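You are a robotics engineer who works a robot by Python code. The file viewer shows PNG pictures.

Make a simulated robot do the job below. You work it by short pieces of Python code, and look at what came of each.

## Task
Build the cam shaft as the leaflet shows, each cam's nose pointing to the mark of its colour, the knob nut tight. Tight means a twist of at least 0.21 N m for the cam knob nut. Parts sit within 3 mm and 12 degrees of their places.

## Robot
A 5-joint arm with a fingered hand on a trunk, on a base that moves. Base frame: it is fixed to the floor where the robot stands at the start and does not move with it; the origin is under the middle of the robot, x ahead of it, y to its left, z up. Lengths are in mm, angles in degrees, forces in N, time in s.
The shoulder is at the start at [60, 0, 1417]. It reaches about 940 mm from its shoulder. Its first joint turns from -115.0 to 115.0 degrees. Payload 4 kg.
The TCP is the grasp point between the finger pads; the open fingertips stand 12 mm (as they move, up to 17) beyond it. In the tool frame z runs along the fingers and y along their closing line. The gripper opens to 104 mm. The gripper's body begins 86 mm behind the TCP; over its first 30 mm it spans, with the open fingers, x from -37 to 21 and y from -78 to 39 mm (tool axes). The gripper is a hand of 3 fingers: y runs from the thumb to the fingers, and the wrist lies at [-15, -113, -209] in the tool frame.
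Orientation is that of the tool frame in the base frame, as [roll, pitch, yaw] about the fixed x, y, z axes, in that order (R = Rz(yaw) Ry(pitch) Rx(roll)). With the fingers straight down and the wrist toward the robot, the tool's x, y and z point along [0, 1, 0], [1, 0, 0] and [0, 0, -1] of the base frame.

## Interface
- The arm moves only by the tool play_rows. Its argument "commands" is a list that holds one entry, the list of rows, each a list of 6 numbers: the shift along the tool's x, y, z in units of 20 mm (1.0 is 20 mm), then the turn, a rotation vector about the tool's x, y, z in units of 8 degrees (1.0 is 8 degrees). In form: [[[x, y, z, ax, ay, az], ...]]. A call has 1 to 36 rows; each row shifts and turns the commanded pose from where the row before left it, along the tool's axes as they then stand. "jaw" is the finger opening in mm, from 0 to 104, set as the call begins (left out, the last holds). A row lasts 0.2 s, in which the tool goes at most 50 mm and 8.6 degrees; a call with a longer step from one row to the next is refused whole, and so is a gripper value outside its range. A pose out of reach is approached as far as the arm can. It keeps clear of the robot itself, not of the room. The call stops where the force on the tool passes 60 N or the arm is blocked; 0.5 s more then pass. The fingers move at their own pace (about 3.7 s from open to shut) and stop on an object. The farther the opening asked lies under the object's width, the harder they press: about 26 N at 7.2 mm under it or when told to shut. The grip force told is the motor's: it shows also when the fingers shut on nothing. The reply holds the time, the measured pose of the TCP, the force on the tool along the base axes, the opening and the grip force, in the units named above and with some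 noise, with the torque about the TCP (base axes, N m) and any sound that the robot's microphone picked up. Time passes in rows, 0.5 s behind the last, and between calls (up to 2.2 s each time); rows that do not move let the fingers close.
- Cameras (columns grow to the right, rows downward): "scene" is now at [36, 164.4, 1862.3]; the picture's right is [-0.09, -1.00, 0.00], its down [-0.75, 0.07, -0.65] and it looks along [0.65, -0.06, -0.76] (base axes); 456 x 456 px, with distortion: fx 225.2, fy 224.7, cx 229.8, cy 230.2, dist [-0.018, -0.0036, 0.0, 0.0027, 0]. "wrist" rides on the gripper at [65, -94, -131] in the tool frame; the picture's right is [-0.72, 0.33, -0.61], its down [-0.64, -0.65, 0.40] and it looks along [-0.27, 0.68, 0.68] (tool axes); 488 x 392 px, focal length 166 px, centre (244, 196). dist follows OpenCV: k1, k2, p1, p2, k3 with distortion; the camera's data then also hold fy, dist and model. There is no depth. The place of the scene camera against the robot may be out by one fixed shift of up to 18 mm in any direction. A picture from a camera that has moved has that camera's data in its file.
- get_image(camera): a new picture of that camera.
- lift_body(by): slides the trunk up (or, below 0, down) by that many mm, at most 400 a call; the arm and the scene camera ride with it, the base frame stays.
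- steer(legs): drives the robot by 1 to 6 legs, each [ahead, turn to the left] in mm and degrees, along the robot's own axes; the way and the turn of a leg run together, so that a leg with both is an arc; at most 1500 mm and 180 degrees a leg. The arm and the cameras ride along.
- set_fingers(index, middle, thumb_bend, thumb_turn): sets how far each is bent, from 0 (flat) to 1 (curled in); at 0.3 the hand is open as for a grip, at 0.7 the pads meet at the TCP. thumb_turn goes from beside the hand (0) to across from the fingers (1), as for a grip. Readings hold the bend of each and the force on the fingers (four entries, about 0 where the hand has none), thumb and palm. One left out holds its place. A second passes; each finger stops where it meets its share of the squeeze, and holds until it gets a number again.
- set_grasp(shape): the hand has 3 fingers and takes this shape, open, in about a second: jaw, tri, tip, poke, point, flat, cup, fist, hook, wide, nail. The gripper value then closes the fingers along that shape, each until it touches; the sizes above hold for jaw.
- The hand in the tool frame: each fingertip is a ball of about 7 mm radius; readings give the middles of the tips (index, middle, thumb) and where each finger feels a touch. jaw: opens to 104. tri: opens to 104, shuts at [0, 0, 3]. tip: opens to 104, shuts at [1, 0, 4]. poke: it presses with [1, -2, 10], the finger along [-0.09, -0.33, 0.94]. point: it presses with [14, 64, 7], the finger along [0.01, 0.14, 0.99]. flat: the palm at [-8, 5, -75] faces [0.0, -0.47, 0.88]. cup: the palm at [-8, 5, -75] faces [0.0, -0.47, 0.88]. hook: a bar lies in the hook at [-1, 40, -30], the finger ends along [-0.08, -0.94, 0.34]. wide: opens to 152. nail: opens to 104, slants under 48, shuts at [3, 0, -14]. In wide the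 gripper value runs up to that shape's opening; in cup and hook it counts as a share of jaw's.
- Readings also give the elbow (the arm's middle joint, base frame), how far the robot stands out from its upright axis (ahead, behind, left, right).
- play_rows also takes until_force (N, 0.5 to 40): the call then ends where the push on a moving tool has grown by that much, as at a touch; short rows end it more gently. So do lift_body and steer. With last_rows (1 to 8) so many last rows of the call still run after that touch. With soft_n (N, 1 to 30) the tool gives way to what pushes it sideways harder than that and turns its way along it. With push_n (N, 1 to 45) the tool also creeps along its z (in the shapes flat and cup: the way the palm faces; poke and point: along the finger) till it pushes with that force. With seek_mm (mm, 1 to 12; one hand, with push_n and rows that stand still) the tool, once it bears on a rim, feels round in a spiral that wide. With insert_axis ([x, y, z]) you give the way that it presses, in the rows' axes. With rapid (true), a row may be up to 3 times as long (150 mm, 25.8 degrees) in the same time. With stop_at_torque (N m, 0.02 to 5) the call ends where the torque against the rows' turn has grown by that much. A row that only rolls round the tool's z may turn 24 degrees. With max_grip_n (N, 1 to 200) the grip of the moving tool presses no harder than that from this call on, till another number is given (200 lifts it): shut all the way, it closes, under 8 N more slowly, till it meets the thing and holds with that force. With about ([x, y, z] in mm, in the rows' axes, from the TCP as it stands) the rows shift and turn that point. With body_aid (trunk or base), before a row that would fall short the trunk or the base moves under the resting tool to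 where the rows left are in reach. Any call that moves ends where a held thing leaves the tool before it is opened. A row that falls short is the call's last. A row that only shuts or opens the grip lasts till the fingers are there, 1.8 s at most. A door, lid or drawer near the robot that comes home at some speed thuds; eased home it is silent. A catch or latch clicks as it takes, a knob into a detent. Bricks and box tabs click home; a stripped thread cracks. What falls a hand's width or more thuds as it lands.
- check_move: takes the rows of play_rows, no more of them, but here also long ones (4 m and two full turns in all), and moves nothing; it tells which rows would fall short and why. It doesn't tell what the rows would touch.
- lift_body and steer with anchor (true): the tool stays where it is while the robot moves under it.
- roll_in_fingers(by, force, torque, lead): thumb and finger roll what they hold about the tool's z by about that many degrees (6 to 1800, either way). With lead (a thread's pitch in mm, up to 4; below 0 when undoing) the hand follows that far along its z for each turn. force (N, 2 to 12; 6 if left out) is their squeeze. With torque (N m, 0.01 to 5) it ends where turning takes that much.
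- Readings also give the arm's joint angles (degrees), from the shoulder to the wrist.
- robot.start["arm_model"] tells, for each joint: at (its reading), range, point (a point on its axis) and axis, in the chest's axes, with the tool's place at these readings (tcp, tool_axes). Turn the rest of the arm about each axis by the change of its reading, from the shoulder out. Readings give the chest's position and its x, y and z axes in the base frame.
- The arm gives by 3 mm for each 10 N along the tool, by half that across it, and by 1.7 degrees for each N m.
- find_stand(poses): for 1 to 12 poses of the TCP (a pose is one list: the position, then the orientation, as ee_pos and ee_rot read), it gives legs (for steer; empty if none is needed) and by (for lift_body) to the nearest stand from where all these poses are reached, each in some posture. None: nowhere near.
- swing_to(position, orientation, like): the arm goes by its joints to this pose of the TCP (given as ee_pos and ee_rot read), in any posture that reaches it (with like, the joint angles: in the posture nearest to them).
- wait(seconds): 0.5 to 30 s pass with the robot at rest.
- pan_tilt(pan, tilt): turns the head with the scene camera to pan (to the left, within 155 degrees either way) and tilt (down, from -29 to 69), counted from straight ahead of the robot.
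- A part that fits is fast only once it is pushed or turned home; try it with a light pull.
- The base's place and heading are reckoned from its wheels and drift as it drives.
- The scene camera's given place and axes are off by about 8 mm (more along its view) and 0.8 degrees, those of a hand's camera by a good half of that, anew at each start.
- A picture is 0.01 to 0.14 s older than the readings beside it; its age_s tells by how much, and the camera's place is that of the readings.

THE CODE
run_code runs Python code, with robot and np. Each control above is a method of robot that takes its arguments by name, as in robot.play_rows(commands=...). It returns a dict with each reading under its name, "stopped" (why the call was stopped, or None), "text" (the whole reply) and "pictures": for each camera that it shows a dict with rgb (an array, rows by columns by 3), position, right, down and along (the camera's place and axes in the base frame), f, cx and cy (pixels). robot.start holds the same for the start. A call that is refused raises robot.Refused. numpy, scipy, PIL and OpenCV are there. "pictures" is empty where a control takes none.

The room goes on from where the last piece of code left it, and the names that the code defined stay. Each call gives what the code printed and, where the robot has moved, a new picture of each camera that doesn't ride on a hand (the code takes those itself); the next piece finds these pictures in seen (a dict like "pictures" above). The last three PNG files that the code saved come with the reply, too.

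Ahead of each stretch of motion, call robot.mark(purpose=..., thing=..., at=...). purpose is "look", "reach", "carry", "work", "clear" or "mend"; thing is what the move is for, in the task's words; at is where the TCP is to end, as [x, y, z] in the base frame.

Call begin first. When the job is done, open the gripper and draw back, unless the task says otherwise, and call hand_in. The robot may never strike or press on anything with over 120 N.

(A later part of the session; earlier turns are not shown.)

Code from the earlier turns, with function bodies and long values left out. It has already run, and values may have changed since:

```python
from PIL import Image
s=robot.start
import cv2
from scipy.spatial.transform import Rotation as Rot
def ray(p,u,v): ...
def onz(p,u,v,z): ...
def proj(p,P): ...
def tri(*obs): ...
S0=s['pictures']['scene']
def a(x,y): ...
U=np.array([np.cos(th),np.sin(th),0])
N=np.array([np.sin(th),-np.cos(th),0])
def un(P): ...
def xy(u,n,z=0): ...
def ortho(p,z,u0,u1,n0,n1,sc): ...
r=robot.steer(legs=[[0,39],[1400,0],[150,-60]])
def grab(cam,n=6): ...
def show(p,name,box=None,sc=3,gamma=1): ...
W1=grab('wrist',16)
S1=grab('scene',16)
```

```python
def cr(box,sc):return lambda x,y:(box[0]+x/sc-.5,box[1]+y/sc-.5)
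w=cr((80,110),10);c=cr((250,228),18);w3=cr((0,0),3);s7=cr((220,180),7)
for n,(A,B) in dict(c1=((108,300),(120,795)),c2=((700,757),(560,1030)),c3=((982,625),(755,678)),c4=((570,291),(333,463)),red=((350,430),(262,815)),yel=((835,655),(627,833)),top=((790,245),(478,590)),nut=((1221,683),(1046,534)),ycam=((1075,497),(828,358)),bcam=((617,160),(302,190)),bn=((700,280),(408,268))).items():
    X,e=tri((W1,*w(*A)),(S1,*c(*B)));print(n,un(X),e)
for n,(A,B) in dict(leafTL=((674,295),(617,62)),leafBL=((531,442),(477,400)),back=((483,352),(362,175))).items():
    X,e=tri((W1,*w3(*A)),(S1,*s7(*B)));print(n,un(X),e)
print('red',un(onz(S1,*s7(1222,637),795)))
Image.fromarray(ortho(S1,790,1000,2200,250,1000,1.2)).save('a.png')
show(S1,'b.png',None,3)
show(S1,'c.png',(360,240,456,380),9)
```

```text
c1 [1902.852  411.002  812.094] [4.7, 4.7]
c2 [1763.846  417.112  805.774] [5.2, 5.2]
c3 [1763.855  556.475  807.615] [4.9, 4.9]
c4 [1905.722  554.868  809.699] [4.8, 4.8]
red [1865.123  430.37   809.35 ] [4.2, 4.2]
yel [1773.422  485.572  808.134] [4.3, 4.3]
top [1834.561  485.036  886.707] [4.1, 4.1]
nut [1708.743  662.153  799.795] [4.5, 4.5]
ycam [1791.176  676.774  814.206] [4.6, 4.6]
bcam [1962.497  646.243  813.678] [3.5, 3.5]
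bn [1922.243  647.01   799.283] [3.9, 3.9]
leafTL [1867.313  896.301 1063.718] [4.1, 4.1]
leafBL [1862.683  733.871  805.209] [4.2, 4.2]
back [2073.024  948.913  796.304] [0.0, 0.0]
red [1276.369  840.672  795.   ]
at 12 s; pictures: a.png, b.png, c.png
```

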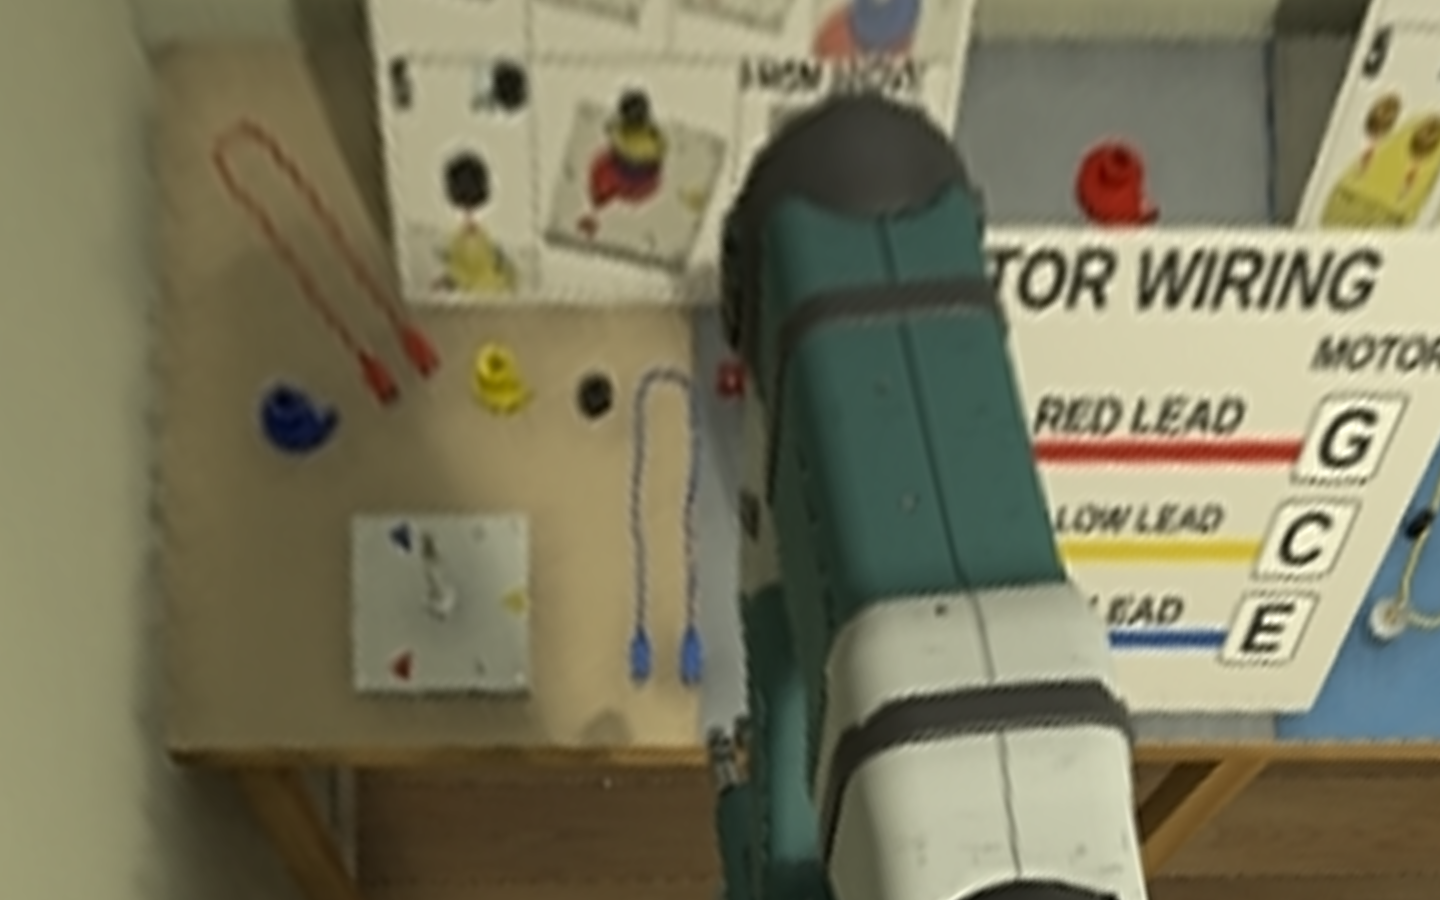

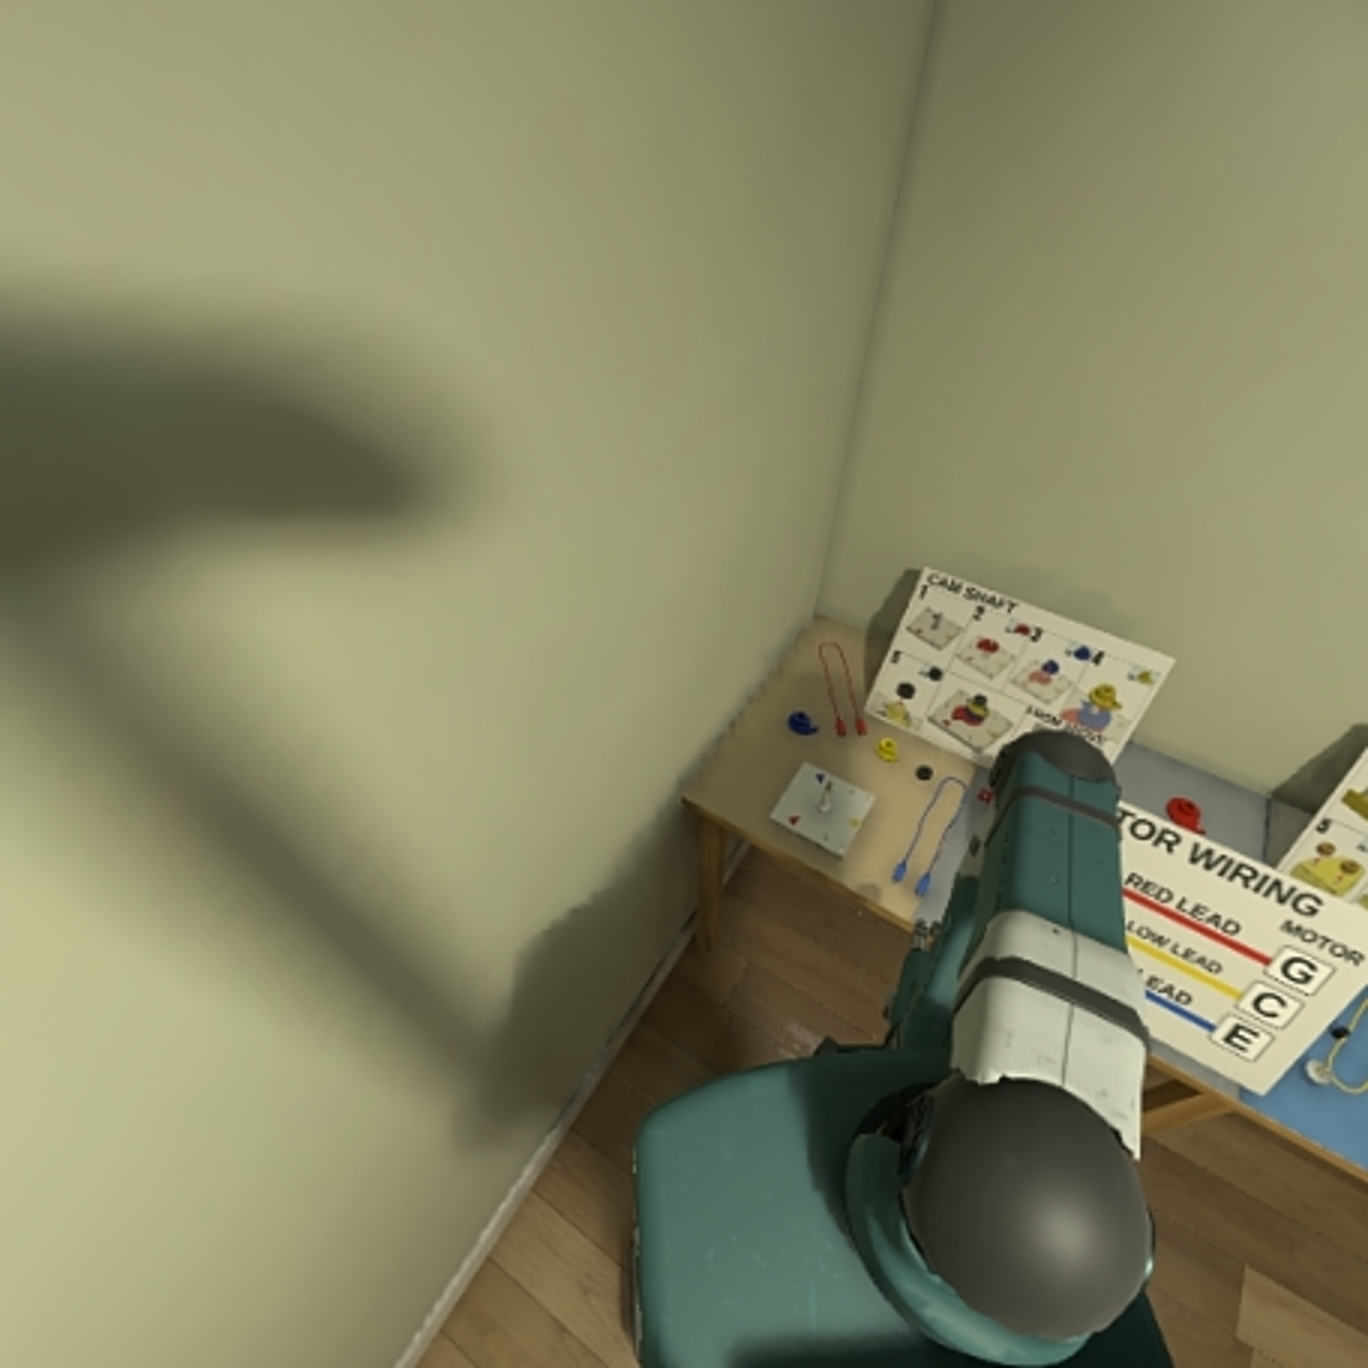

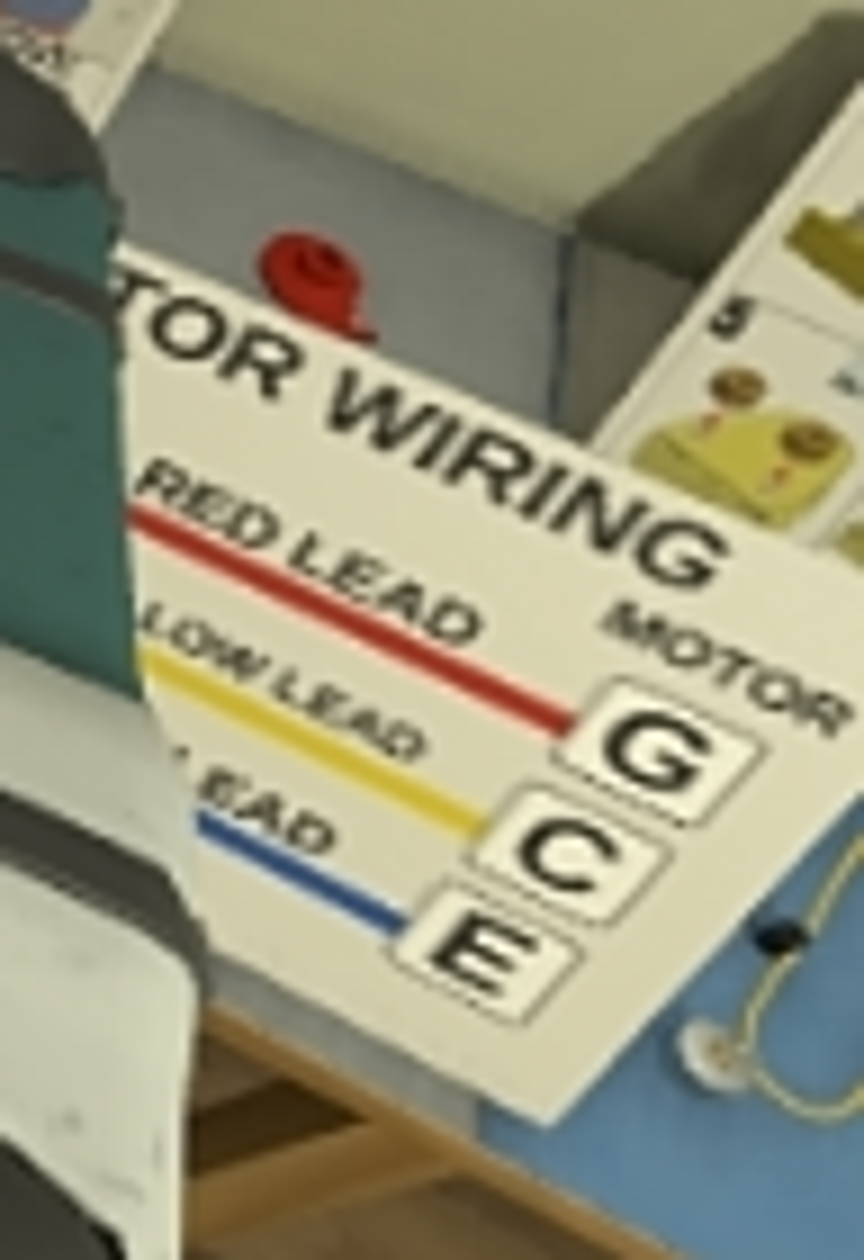

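```python
TX=-U;TY=N;RT=np.array([TX,TY,[0,0,1.]]).T   # table->base
def T(P):return RT.T@np.array(P,float)
def B(P):return RT@np.array(P,float)
am=s['arm_model']
def fk(q,rd):
    Rm=np.eye(3);t=np.zeros(3);pts=[]
    for i in range(7):
        ax=np.array(am['axis'][i]);p=np.array(am['point'][i]);pts.append(Rm@p+t)
        if np.linalg.norm(ax)<.5:continue
        Ri=Rot.from_rotvec(ax/np.linalg.norm(ax)*np.radians(q[i]-am['at'][i])).as_matrix()
        t=t+Rm@(p-Ri@p);Rm=Rm@Ri
    C=np.array(rd['chest axes']).T;c0=np.array(rd['chest position'])
    return C@(Rm@am['tcp']+t)+c0,C@Rm@np.array(am['tool_axes']).T,[C@p+c0 for p in pts]
TA=np.array(am['tool_axes'])
A_t=TA@np.array(am['axis'][6]);W_t=TA@(np.array(am['point'][5])-am['tcp'])
print(A_t,W_t)
def pose(rd):return np.array(rd['ee_pos'],float),Rot.from_euler('xyz',rd['ee_rot'],degrees=True).as_matrix()
last=r
print(fk(r['joint angles'],r)[:2],pose(r))
def shoulder(rd):return np.array(rd['chest position'])+60*np.array(rd['chest axes'][0])
R0=np.array([[0,1,0],[1,0,0],[0,0,-1.]]).T
def Rz(a):return Rot.from_euler('z',a,degrees=True).as_matrix()
def orient(P,rd,pit=0,phi=0,sh=None):
    """reachable orientation at base position P; pit about tool x, phi about tool y"""
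    sh=shoulder(rd) if sh is None else sh
    Rl=R0@Rot.from_euler('x',pit,degrees=True).as_matrix()@Rot.from_euler('y',phi,degrees=True).as_matrix()
    a=Rl@A_t;Rl=Rz(-np.degrees(np.arctan2(a[1],a[0])))@Rl
    off=-(Rl@W_t)[1];d=(P-sh)[:2]
    yaw=np.arctan2(d[1],d[0])-np.arcsin(off/np.linalg.norm(d))
    return Rz(np.degrees(yaw))@Rl
def tilts(Rm):
    g=Rm.T@np.array([0,0,-1.])
    return np.degrees(np.arcsin(g[1])),np.degrees(np.arctan2(-g[0],g[2]))
def yawT(Rm):
    y=RT.T@Rm[:,1];return np.degrees(np.arctan2(y[1],y[0]))
P,Rm=pose(r);print(tilts(Rm),Rot.from_matrix(orient(P,r,*tilts(Rm)).T@Rm).as_rotvec(degrees=True),T(P),T(shoulder(r)))
# board geometry from its side edge in the first picture
b0=T(onz(S0,*a(340,540),797));o,d=ray(S0,*a(422,335));o=T(o);d=T(d);print('board',b0,o+d*(b0[0]-o[0])/d[0])
b0=T(onz(S0,*a(195,385),797));o,d=ray(S0,*a(252,198));o=T(o);d=T(d);print('board',b0,o+d*(b0[0]-o[0])/d[0])
print('BL',T(onz(W1,*w3(671,747),797)),'BR',T(onz(W1,*w3(1026,1008),797)))
```

```text
[0.    0.602 0.799] [ -15.102 -113.452 -209.194]
(array([1487.145,  665.597,  955.718]), array([[ 0.799,  0.51 ,  0.319],
       [ 0.599, -0.719, -0.353],
       [ 0.049,  0.473, -0.88 ]])) (array([1486.4,  665.6,  956. ]), array([[ 0.8  ,  0.508,  0.32 ],
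       [ 0.598, -0.719, -0.353],
       [ 0.051,  0.473, -0.879]]))
(np.float64(-28.260498731081995), np.float64(3.292853246580363)) [ 0.006  0.054 -0.101] [-1612.861   226.026   956.   ] [-1566.527   -55.574  1417.2  ]
board [-1149.35   384.23   797.  ] [-1149.35    537.458  1060.877]
board [-1593.353   389.37    797.   ] [-1593.353   540.512  1059.872]
BL [-1549.475   403.436   797.   ] BR [-1107.18   410.67   797.  ]
at 12 s; pictures: none, as the robot has not moved
```

```python
from scipy.interpolate import CubicSpline
LOG=[]
def rep(rd,full=False):
    global last
    last=rd;LOG.append({k:v for k,v in rd.items() if k!='pictures'})
    P,Rm=pose(rd)
    print('t',rd['time'],'T',T(P).round(1),'yaw %.1f'%yawT(Rm),'tilt',np.round(tilts(Rm),1),'F',T(rd['force']).round(1),'M',T(rd['ft_torque']).round(2),'w',rd['grip_width'],'ff',rd['finger_force'],'q',rd['joint angles'],'stop',rd['stopped'])
    if full:print(rd['text'])
    else:
        known=('time','ee_','force','ft_t','grip_w','finger','shape','bend','joint','elbow','trunk','robot x','stands','chest','head')
        for l in rd['text'].split('\n'):
            if not l.startswith(known):print('  >',l)
    return rd
def torows(poses,start):
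    P,Rm=start;rows=[]
    for Q,Rq in poses:
        rows.append([float(v) for v in np.r_[Rm.T@(Q-P)/20,Rot.from_matrix(Rm.T@Rq).as_rotvec(degrees=True)/8]]);P,Rm=Q,Rq
    return rows
def chaikin(W,rad):
    out=[W[0]]
    for i in range(1,len(W)-1):
        a_,b_,c_=W[i-1],W[i],W[i+1]
        l1=np.linalg.norm((a_-b_)[:3]);l2=np.linalg.norm((c_-b_)[:3])
        p=b_+(a_-b_)*min(.5,rad/l1);q=b_+(c_-b_)*min(.5,rad/l2)
        for t in np.linspace(0,1,10):out.append((1-t)**2*p+2*t*(1-t)*b_+t*t*q)
    out.append(W[-1]);return np.array(out)
def plan(wps,step=35,rad=50,start=None,astep=6):
    P,Rm=start or pose(last)
    W=[np.r_[T(P),tilts(Rm)]]+[np.r_[w,[0]*(5-len(w))].astype(float) for w in wps]
    W=chaikin(W,rad)
    D=np.concatenate([np.linspace(W[i],W[i+1],12,endpoint=False) for i in range(len(W)-1)]+[W[-1:]])
    Rs=[orient(B(d[:3]),last,d[3],d[4]) for d in D]
    c=np.r_[0,np.cumsum([max(np.linalg.norm(D[i+1,:3]-D[i,:3])/step,np.degrees(Rot.from_matrix(Rs[i].T@Rs[i+1]).magnitude())/astep,1e-9) for i in range(len(D)-1)])]
    if c[-1]>2.5:
        n=int(np.ceil(c[-1]+1.6));v=np.ones(n);v[0]=v[-1]=.4;v[1]=v[-2]=.8
    else: v=np.ones(max(1,int(np.ceil(c[-1]))))
    cs=np.cumsum(v)/v.sum()*c[-1]
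    E=np.array([np.interp(cs,c,D[:,k]) for k in range(5)]).T
    poses=[(B(e[:3]),orient(B(e[:3]),last,e[3],e[4])) for e in E]
    return torows(poses,(P,Rm))
def go(wps,step=35,rad=50,hold=0,start=None,astep=6,**kw):
    rows=plan(wps,step,rad,start,astep)+[[0.]*6]*hold
    return rep(robot.play_rows(commands=[rows],**kw))
def chk(wps,**k):print(robot.check_move(commands=[plan(wps,**k)])['text'])
def mark(p,t,at):robot.mark(purpose=p,thing=t,at=[round(float(v),1) for v in B(at[:3])])
print(tilts(orient(P,r,-20,10)))
wp=[[-1760,270,1130]]
chk(wp)
mark('reach','red cam',[-1276,840,815])
go(wp,jaw=70)
S2=grab('scene',10);W2=grab('wrist',10)
show(W2,'b.png',None,3)
```

```text
(np.float64(-19.999999999999996), np.float64(9.999999999999998))
would fall short: row 4, 5, 6, 7, 8, 9 (row 4: joint 3 at its end (1 is at the shoulder); short by 8.0 mm and 1.0 degrees; another posture of the arm reaches the last pose; with body_aid the robot looks for a place from which the rows are in reach)
fingertips at the last pose, as now bent (base frame): [[1688.0, 684.0, 1126.0], [1681.0, 669.0, 1125.0], [1583.0, 736.0, 1127.0]]
t 12.8 T [-1670.7   242.8  1024.5] yaw 104.7 tilt [-16.7   1.9] F [-0.1 -0.3 -0.1] M [ 0.01 -0.03  0.  ] w 72.2 ff 0.0 q [21.9, 70.3, 0.0, 146.8, 0.0, -90.9, 2.2] stop None
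  > out of reach, approached as far as the arm can: row 4 (row 4: joint 3 at its end (1 is at the shoulder); short by 7.0 mm and 1.0 degrees)
at 13 s; pictures: scene, b.png
```

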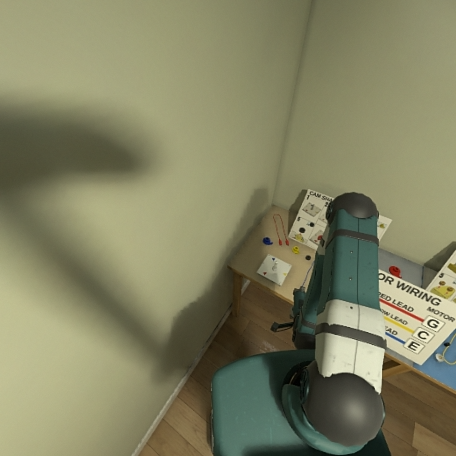

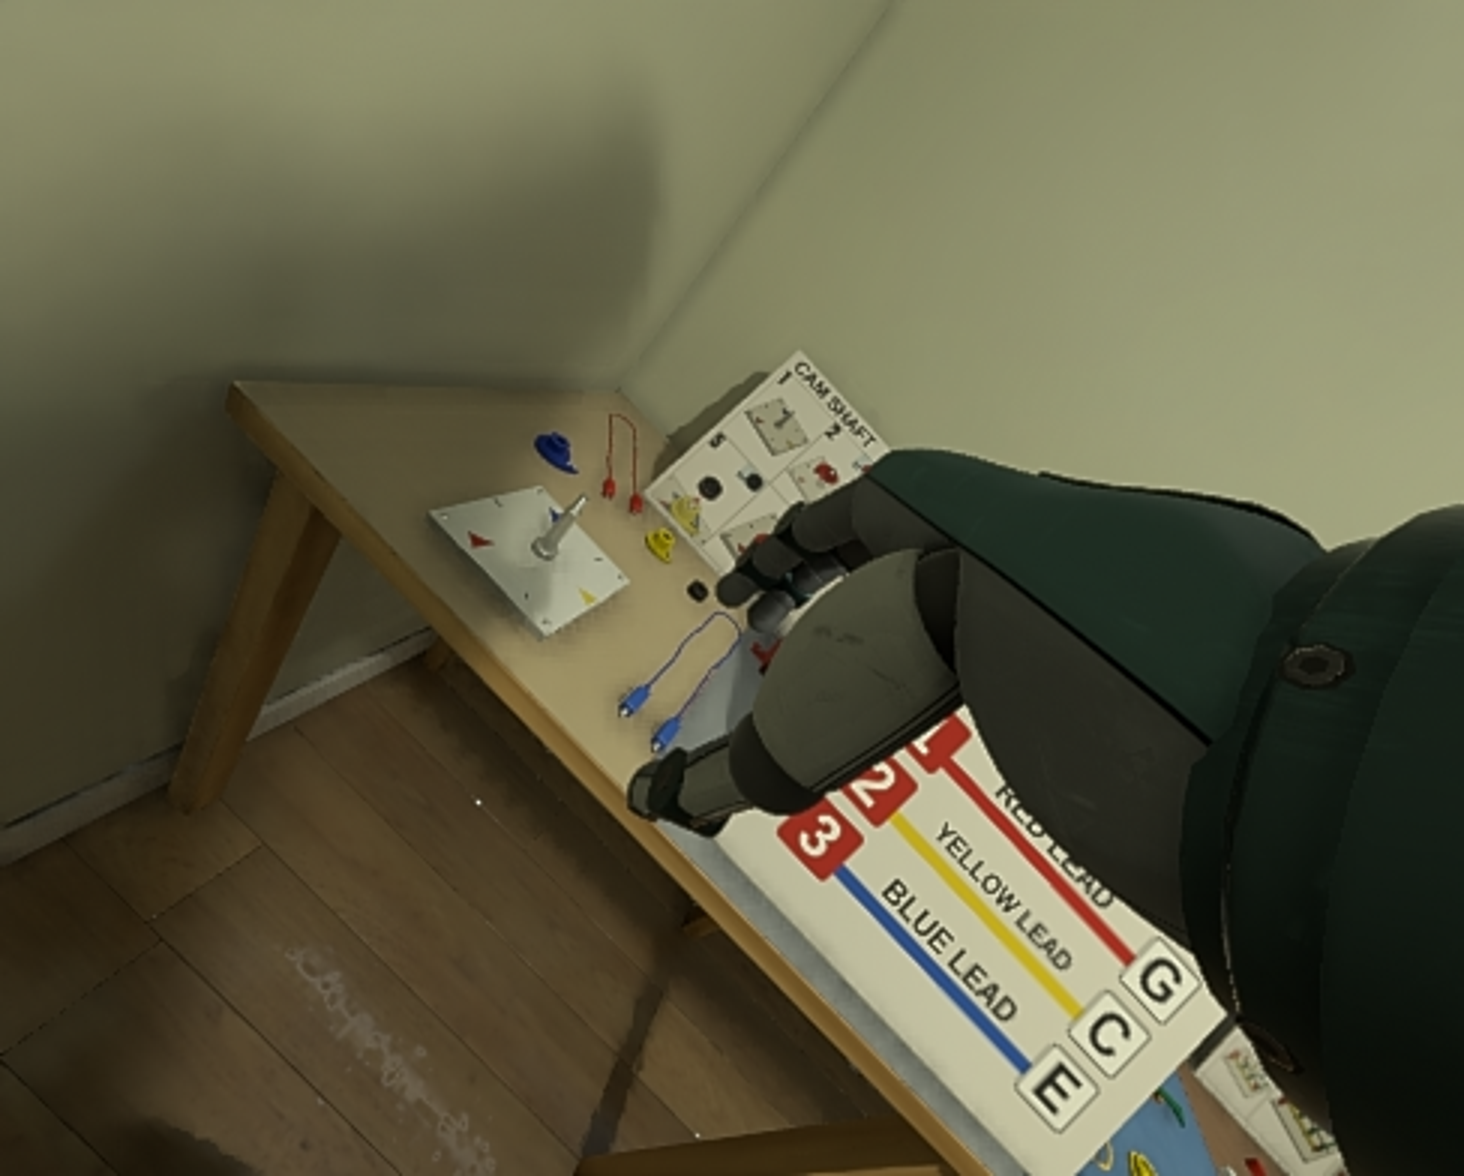

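```python
from scipy.optimize import least_squares
for e in (2,10,20,30,60,100,147):
    pts=fk([0,90,0,e,0,0,0],last)[2];print(e,np.linalg.norm(pts[5]-pts[1]))
def ik(Pt,pit=0,phi=0,rd=None):
    rd=rd or last;P=B(Pt);Rm=orient(P,rd,pit,phi)
    def full(x):return [x[0],x[1],0,x[2],0,x[3],x[4]]
    def f(x):
        p,R_,_=fk(full(x),rd);return np.r_[p-P,200*Rot.from_matrix(R_.T@Rm).as_rotvec()]
    o=least_squares(f,[0,80,100,-30,0]);return o.x,o.cost,[T(p) for p in fk(full(o.x),rd)[2]]
def stand(X,Y,h,z):
    return {'chest position':B([X,Y,z]),'chest axes':(RT@Rz(h)).T}
print('midleg foot',T(onz(W2,*w3(582,1160),0)),'left leg foot',T(onz(W2,*w3(190,815),0)),T(onz(W2,*w3(215,797),0)),'wall',T(onz(W2,*w3(0,865),0)),T(onz(S1,*w3(420,1368),0)))
print('corner',tri((W2,*w3(233,382)),(S1,*w3(683,797))),T(onz(W2,*w3(233,382),797)))
def segd(p,a_,b_):
    t=np.clip((p-a_)@(b_-a_)/((b_-a_)@(b_-a_)),0,1);return np.linalg.norm(a_+t*(b_-a_)-p)
for Y in (80,110,140):
  for z in (1417,1350,1290):
    rd=stand(-1470,Y,76,z);q,c_,pts=ik([-1276,840,812],rd=rd)
    print(Y,z,q.round(0),round(c_,2),pts[3].round(0),pts[5].round(0),'clear',segd(np.array([562,1061.]),pts[3][1:],pts[5][1:]).round(0))
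```

```text
2 695.1347107535277
10 697.8143140410265
20 696.385120322789
30 689.6582615003206
60 638.4033885361886
100 503.4712956139414
147 269.179660498981
midleg foot [-1148.542   451.215     0.   ] left leg foot [-1998.036   404.878     0.   ] [-2003.633   439.274     0.   ] wall [-2063.659   252.042     0.   ] [-2042.46   -613.225     0.   ]
corner (array([1936.48 ,  781.601,  800.476]), [2.9, 2.9]) [-2059.515   366.368   797.   ]
80 1417 [  2. 118.  12.  10.   0.] 349.67 [-1379.   411.  1227.] [-1300.   696.  1027.] clear 49.0
80 1350 [  2. 106.  25.  12.  -0.] 0.0 [-1371.   443.  1223.] [-1292.   727.  1021.] clear 63.0
80 1290 [ 2. 90. 46.  7. -0.] 0.0 [-1365.   465.  1252.] [-1292.   727.  1021.] clear 79.0
110 1417 [  2. 118.  12.  12.   0.] 12.74 [-1377.   439.  1224.] [-1295.   721.  1022.] clear 61.0
110 1350 [ 2. 96. 46.  1. -0.] 0.0 [-1362.   488.  1277.] [-1293.   727.  1021.] clear 94.0
110 1290 [ 2. 85. 59. -1. -0.] 0.0 [-1360.   496.  1285.] [-1293.   727.  1021.] clear 98.0
140 1417 [  3. 106.  38.  -1.  -0.] 0.0 [-1363.   500.  1288.] [-1295.   727.  1021.] clear 100.0
140 1350 [ 3. 91. 58. -6. -0.] 0.0 [-1357.   522.  1306.] [-1295.   727.  1021.] clear 111.0
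140 1290 [ 3. 81. 69. -7. -0.] 0.0 [-1356.   524.  1308.] [-1295.   727.  1021.] clear 112.0
at 13 s; pictures: none, as the robot has not moved
```

```python
def go(wps,step=35,rad=50,hold=0,start=None,astep=6,**kw):
    rows=plan(wps,step,rad,start,astep)+[[0.]*6]*hold
    t=robot.check_move(commands=[rows])['text']
    if 'would fall short' in t: raise Exception(t)
    return rep(robot.play_rows(commands=[rows],**kw))
go([[-1700,320,1050,-10,0],[-1756,352,1135]])
W3=grab('wrist',10);S3=grab('scene',10)
show(W3,'a.png',None,3)
rep(robot.steer(legs=[[0,-47],[230,0]]),True)
W4=grab('wrist',10);S4=grab('scene',10)
show(W4,'b.png',None,3);show(S4,'c.png',None,3)
```

```text
t 14.6 T [-1755.3   354.4  1135.1] yaw 113.1 tilt [ 0.  -0.1] F [ 0.1 -0.4 -0.1] M [-0.01 -0.   -0.04] w 72.3 ff 0.0 q [15.3, 33.3, 0.0, 133.0, 0.0, -23.4, -0.1] stop None
t 18.8 T [-1328.7   609.2  1134.2] yaw 67.2 tilt [-0.1 -0. ] F [0.1 0.2 0.1] M [-0.05 -0.02 -0.03] w 72.3 ff 0.0 q [15.1, 33.5, 0.0, 133.0, 0.0, -23.7, 0.1] stop None
time: 18.8
ee_pos: [1449.3, 190.0, 1134.2]
ee_rot: [179.9, 0.0, 9.3]
force: [0.0, -0.2, 0.1]
ft_torque: [0.03, 0.04, -0.03]
grip_width: 72.3
finger_force: 0.0
shape: jaw
bend: [0.43, 0.43, 0.42, 0.99]
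finger forces: [0.0, 0.0, 0.0, 0.0, 0.0, 0.0]
fingertips: [[5.7, 41.8, 3.2], [-10.6, 42.1, 4.4], [0.1, -42.6, 2.2]]
joint angles: [15.1, 33.5, 0.0, 133.0, 0.0, -23.7, 0.1]
elbow: [1395.4, 419.2, 1676.2]
trunk travel left (down, up): [-930.0, 60.0]
robot x, y, heading: [1335.4, 687.6, -65.4]
stands out: [568.0, 286.0, 326.0, 326.0]
chest position: [1336.9, 687.7, 1417.2]
chest axes: [[0.4146, -0.91, -0.0007], [0.91, 0.4146, 0.0], [0.0003, -0.0006, 1.0]]
head pan, tilt: [-5.1, 49.2]
at 19 s; pictures: scene, a.png, b.png, c.png
```

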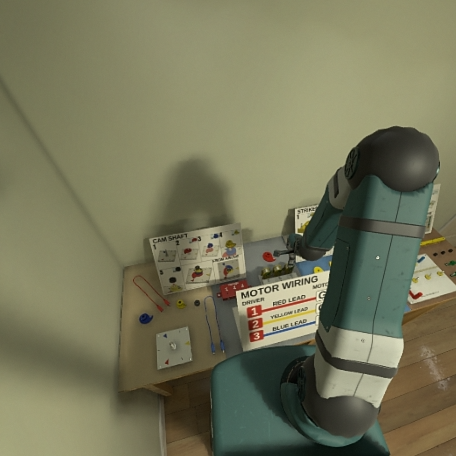

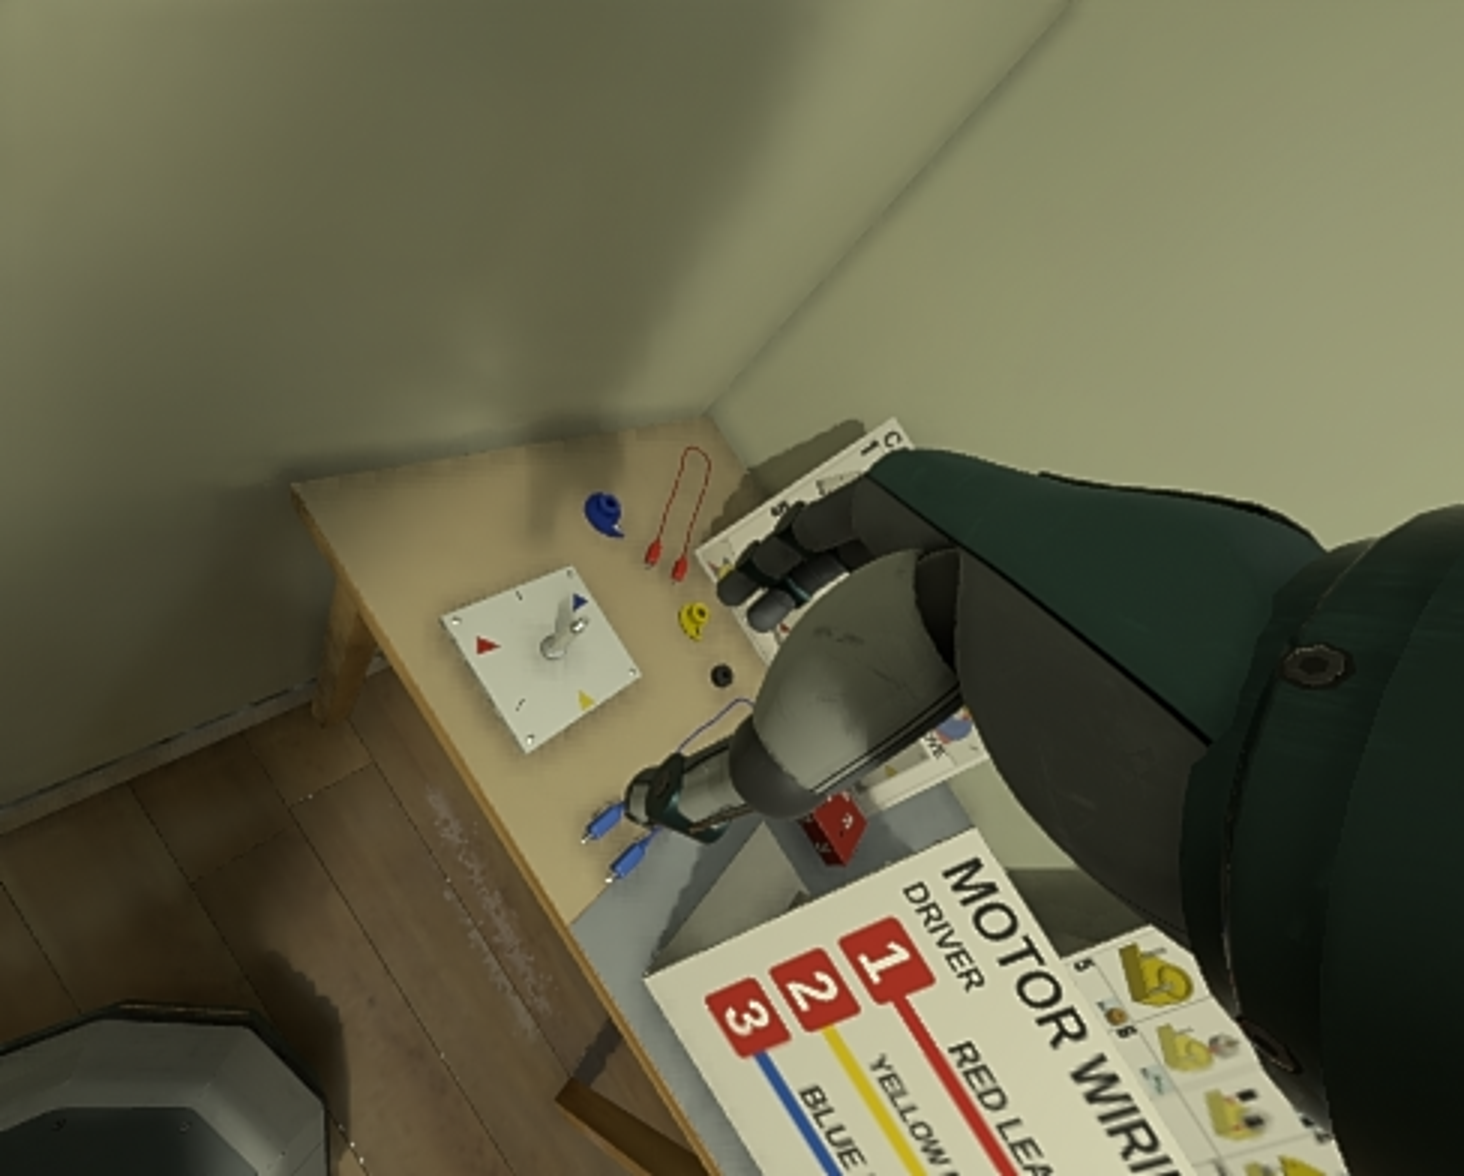

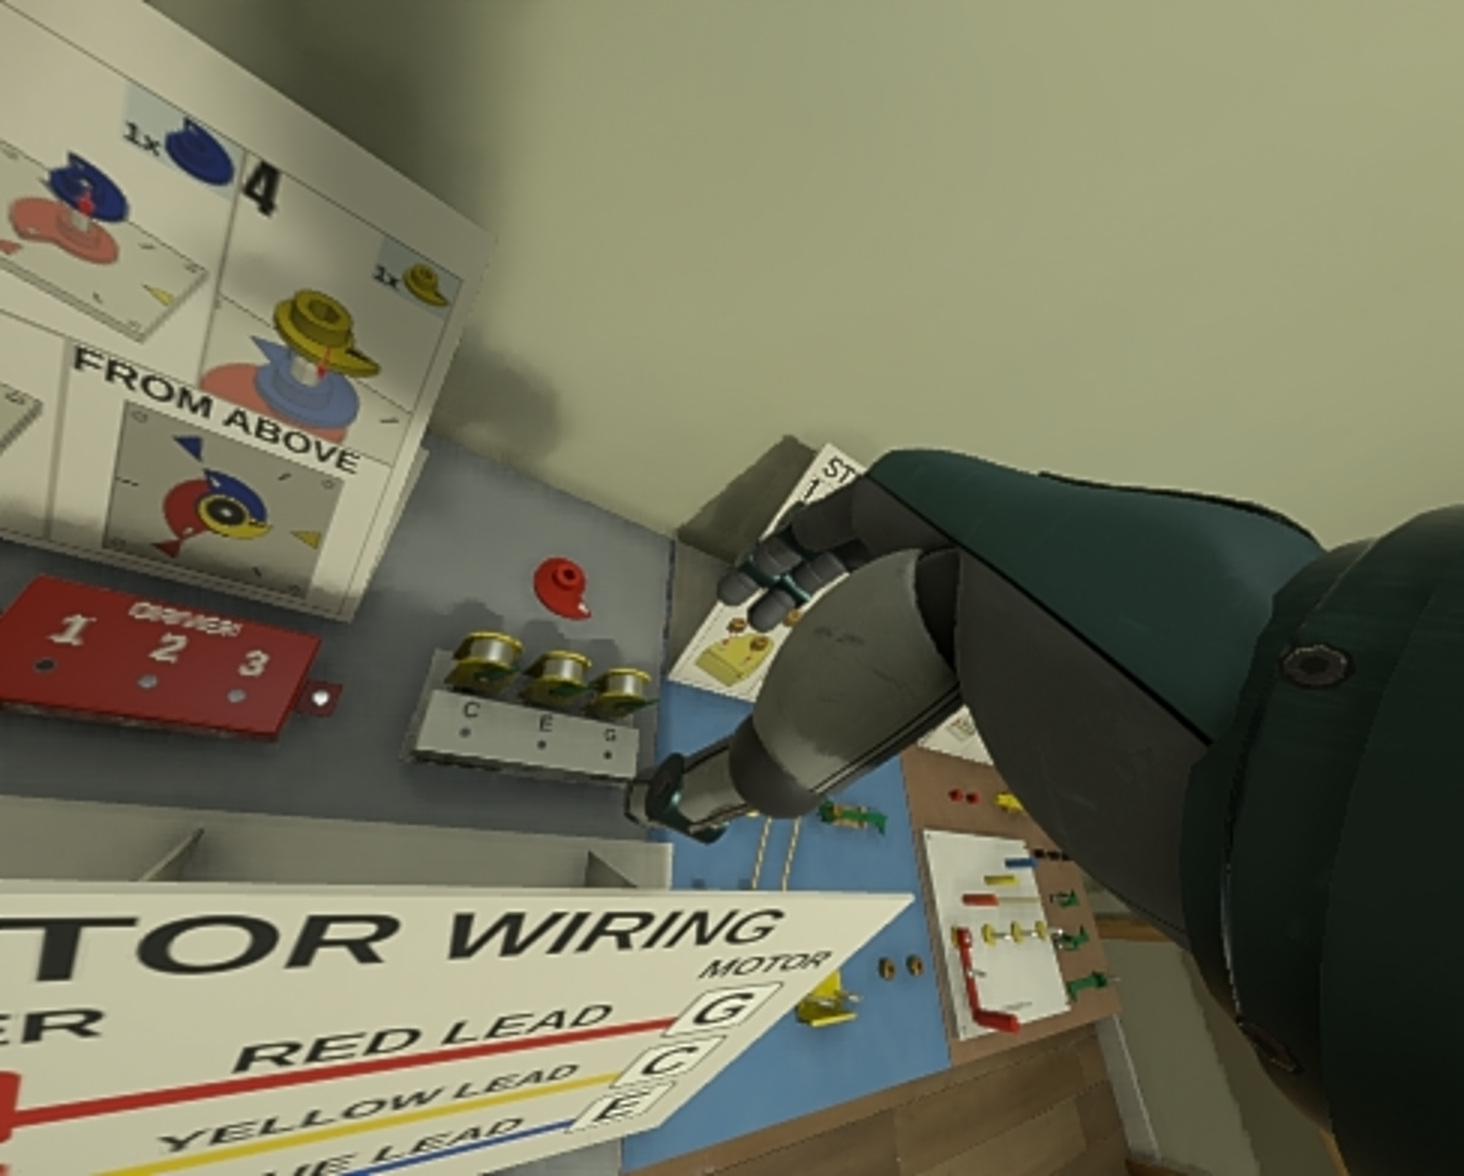

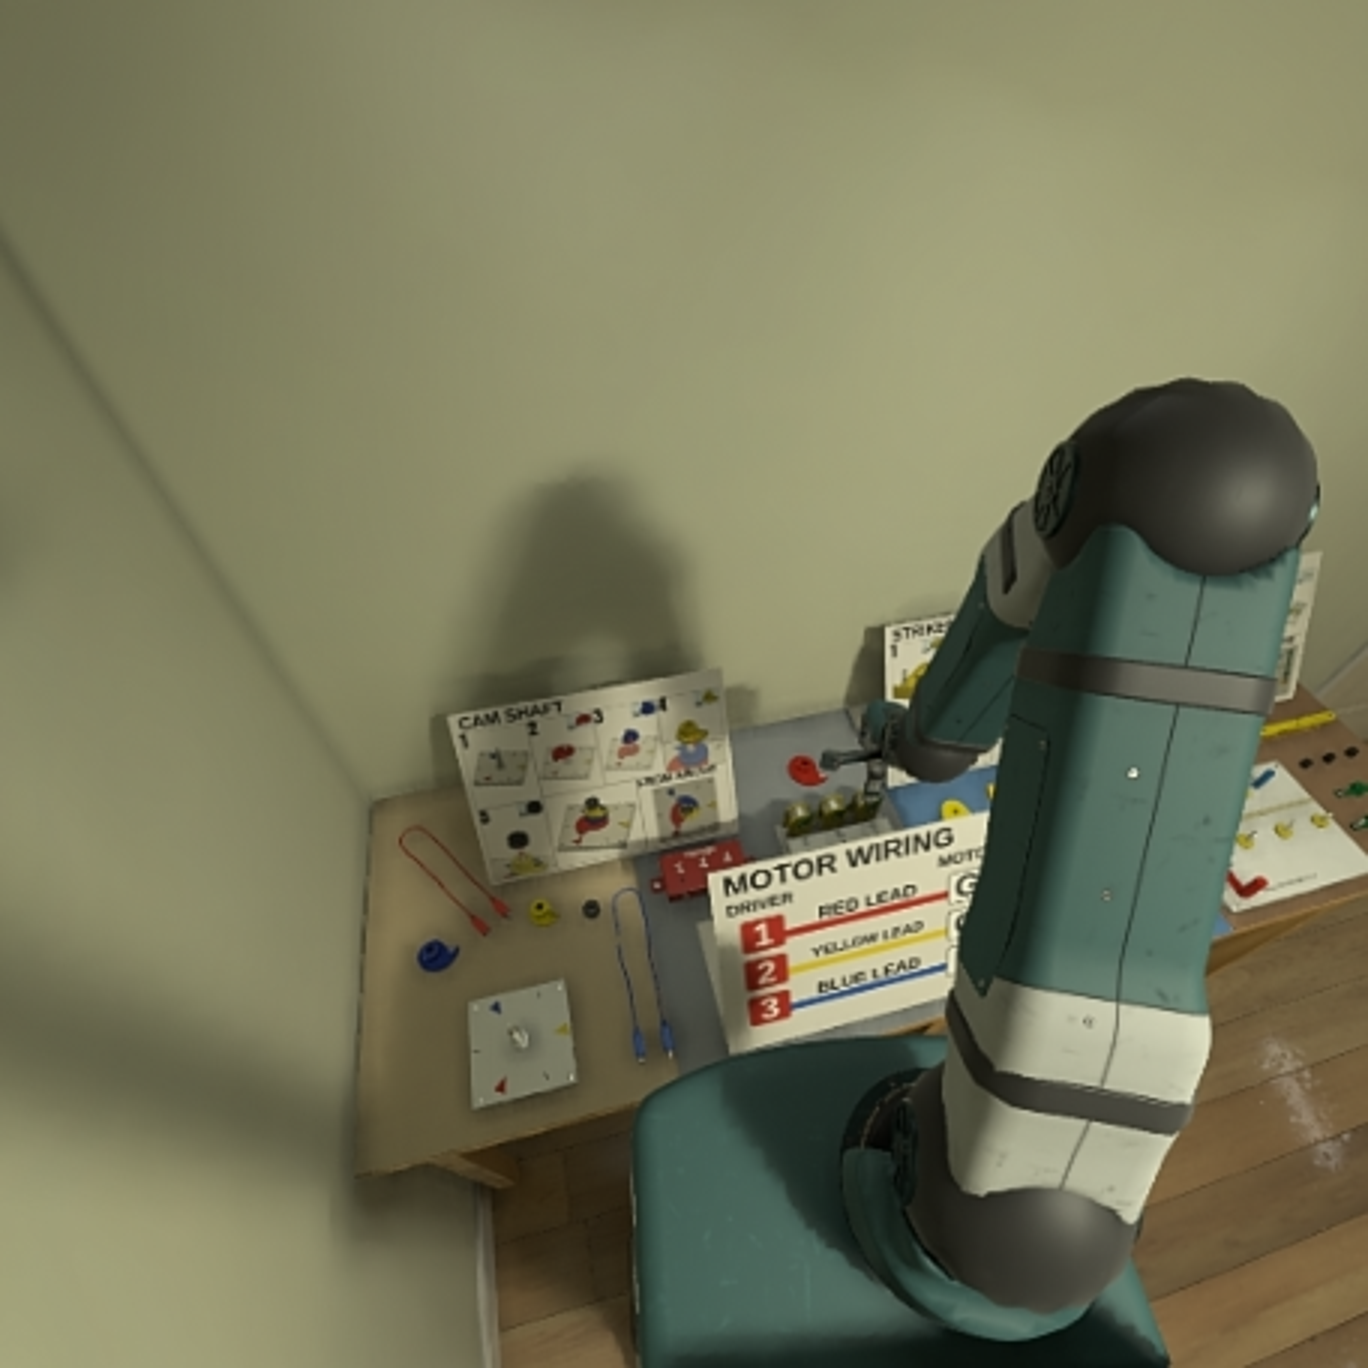

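```python
for n,(A,Bb) in dict(red=((567,574),(805,765)),coilC=((488,645),(795,810)),coilE=((560,662),(832,803)),coilG=((625,678),(866,797)),strikerTL=((828,444),(885,625)),leafTR=((496,232),(721,668)),leafBR=((350,620),(739,838))).items():
    X,e=tri((W4,*w3(*A)),(S4,*w3(*Bb)));print(n,T(X).round(1),e)
print('boardTL',T(tri((W3,*w3(975,829)),(S4,*w3(708,873)))[0]))
print('boardTR',T(onz(W4,*w3(914,896),1061)))
for q in [(0,1050),(120,1003),(262,1010),(330,1105),(332,1170)]:
    X=onz(W3,*w3(*q),100);c0=LOG[-2];print('base',(np.array(c0['chest axes'])@(X-c0['chest position'])).round(0))
print('shoulder',T(shoulder(last)))
def top(p,z,X0,Y0,half,sc,gamma=1,grid=10):
    xs=X0+(np.arange(int(2*half*sc))+.5)/sc-half;ys=Y0-(np.arange(int(2*half*sc))+.5)/sc+half
    xx,yy=np.meshgrid(xs,ys)
    P=xx[...,None]*TX+yy[...,None]*TY+np.array([0,0,z])
    q=proj(p,P).astype(np.float32)
    im=cv2.remap(p['rgb'],q[...,0],q[...,1],cv2.INTER_CUBIC)
    im=(255*(im/255.)**gamma).astype(np.uint8)
    if grid:
        for gx in np.arange(np.ceil((X0-half)/grid)*grid,X0+half,grid):
            for gy in np.arange(np.ceil((Y0-half)/grid)*grid,Y0+half,grid):
                cv2.circle(im,(int((gx-X0+half)*sc),int((Y0+half-gy)*sc)),1,(0,255,255),-1)
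    return im
Image.fromarray(np.hstack([top(W4,802,-1280,840,70,5),top(S4,802,-1280,840,70,5)])).save('a.png')
show(W4,'b.png',(0,30,170,210),7,.8)
```

```text
red [-1336.5   755.1   947.8] [5.2, 5.2]
coilC [-1376.2   682.5   946.3] [2.8, 2.8]
coilE [-1338.8   659.9   994.2] [4.2, 4.2]
coilG [-1244.9   710.2   889.5] [7.9, 7.9]
strikerTL [-1128.6   960.2  1034.6] [1.2, 1.2]
leafTR [-1452.5   889.3  1067.1] [6.4, 6.4]
leafBR [-1452.5   719.3   826.9] [1.0, 1.0]
boardTL [-1546.467   556.726  1057.161]
boardTR [-1130.064   551.412  1061.   ]
base [  227.   159. -1317.]
base [  276.    81. -1317.]
base [  278.   -75. -1317.]
base [  178.  -216. -1317.]
base [  112.  -253. -1317.]
shoulder [-1490.019   187.333  1417.158]
at 19 s; pictures: a.png, b.png
```

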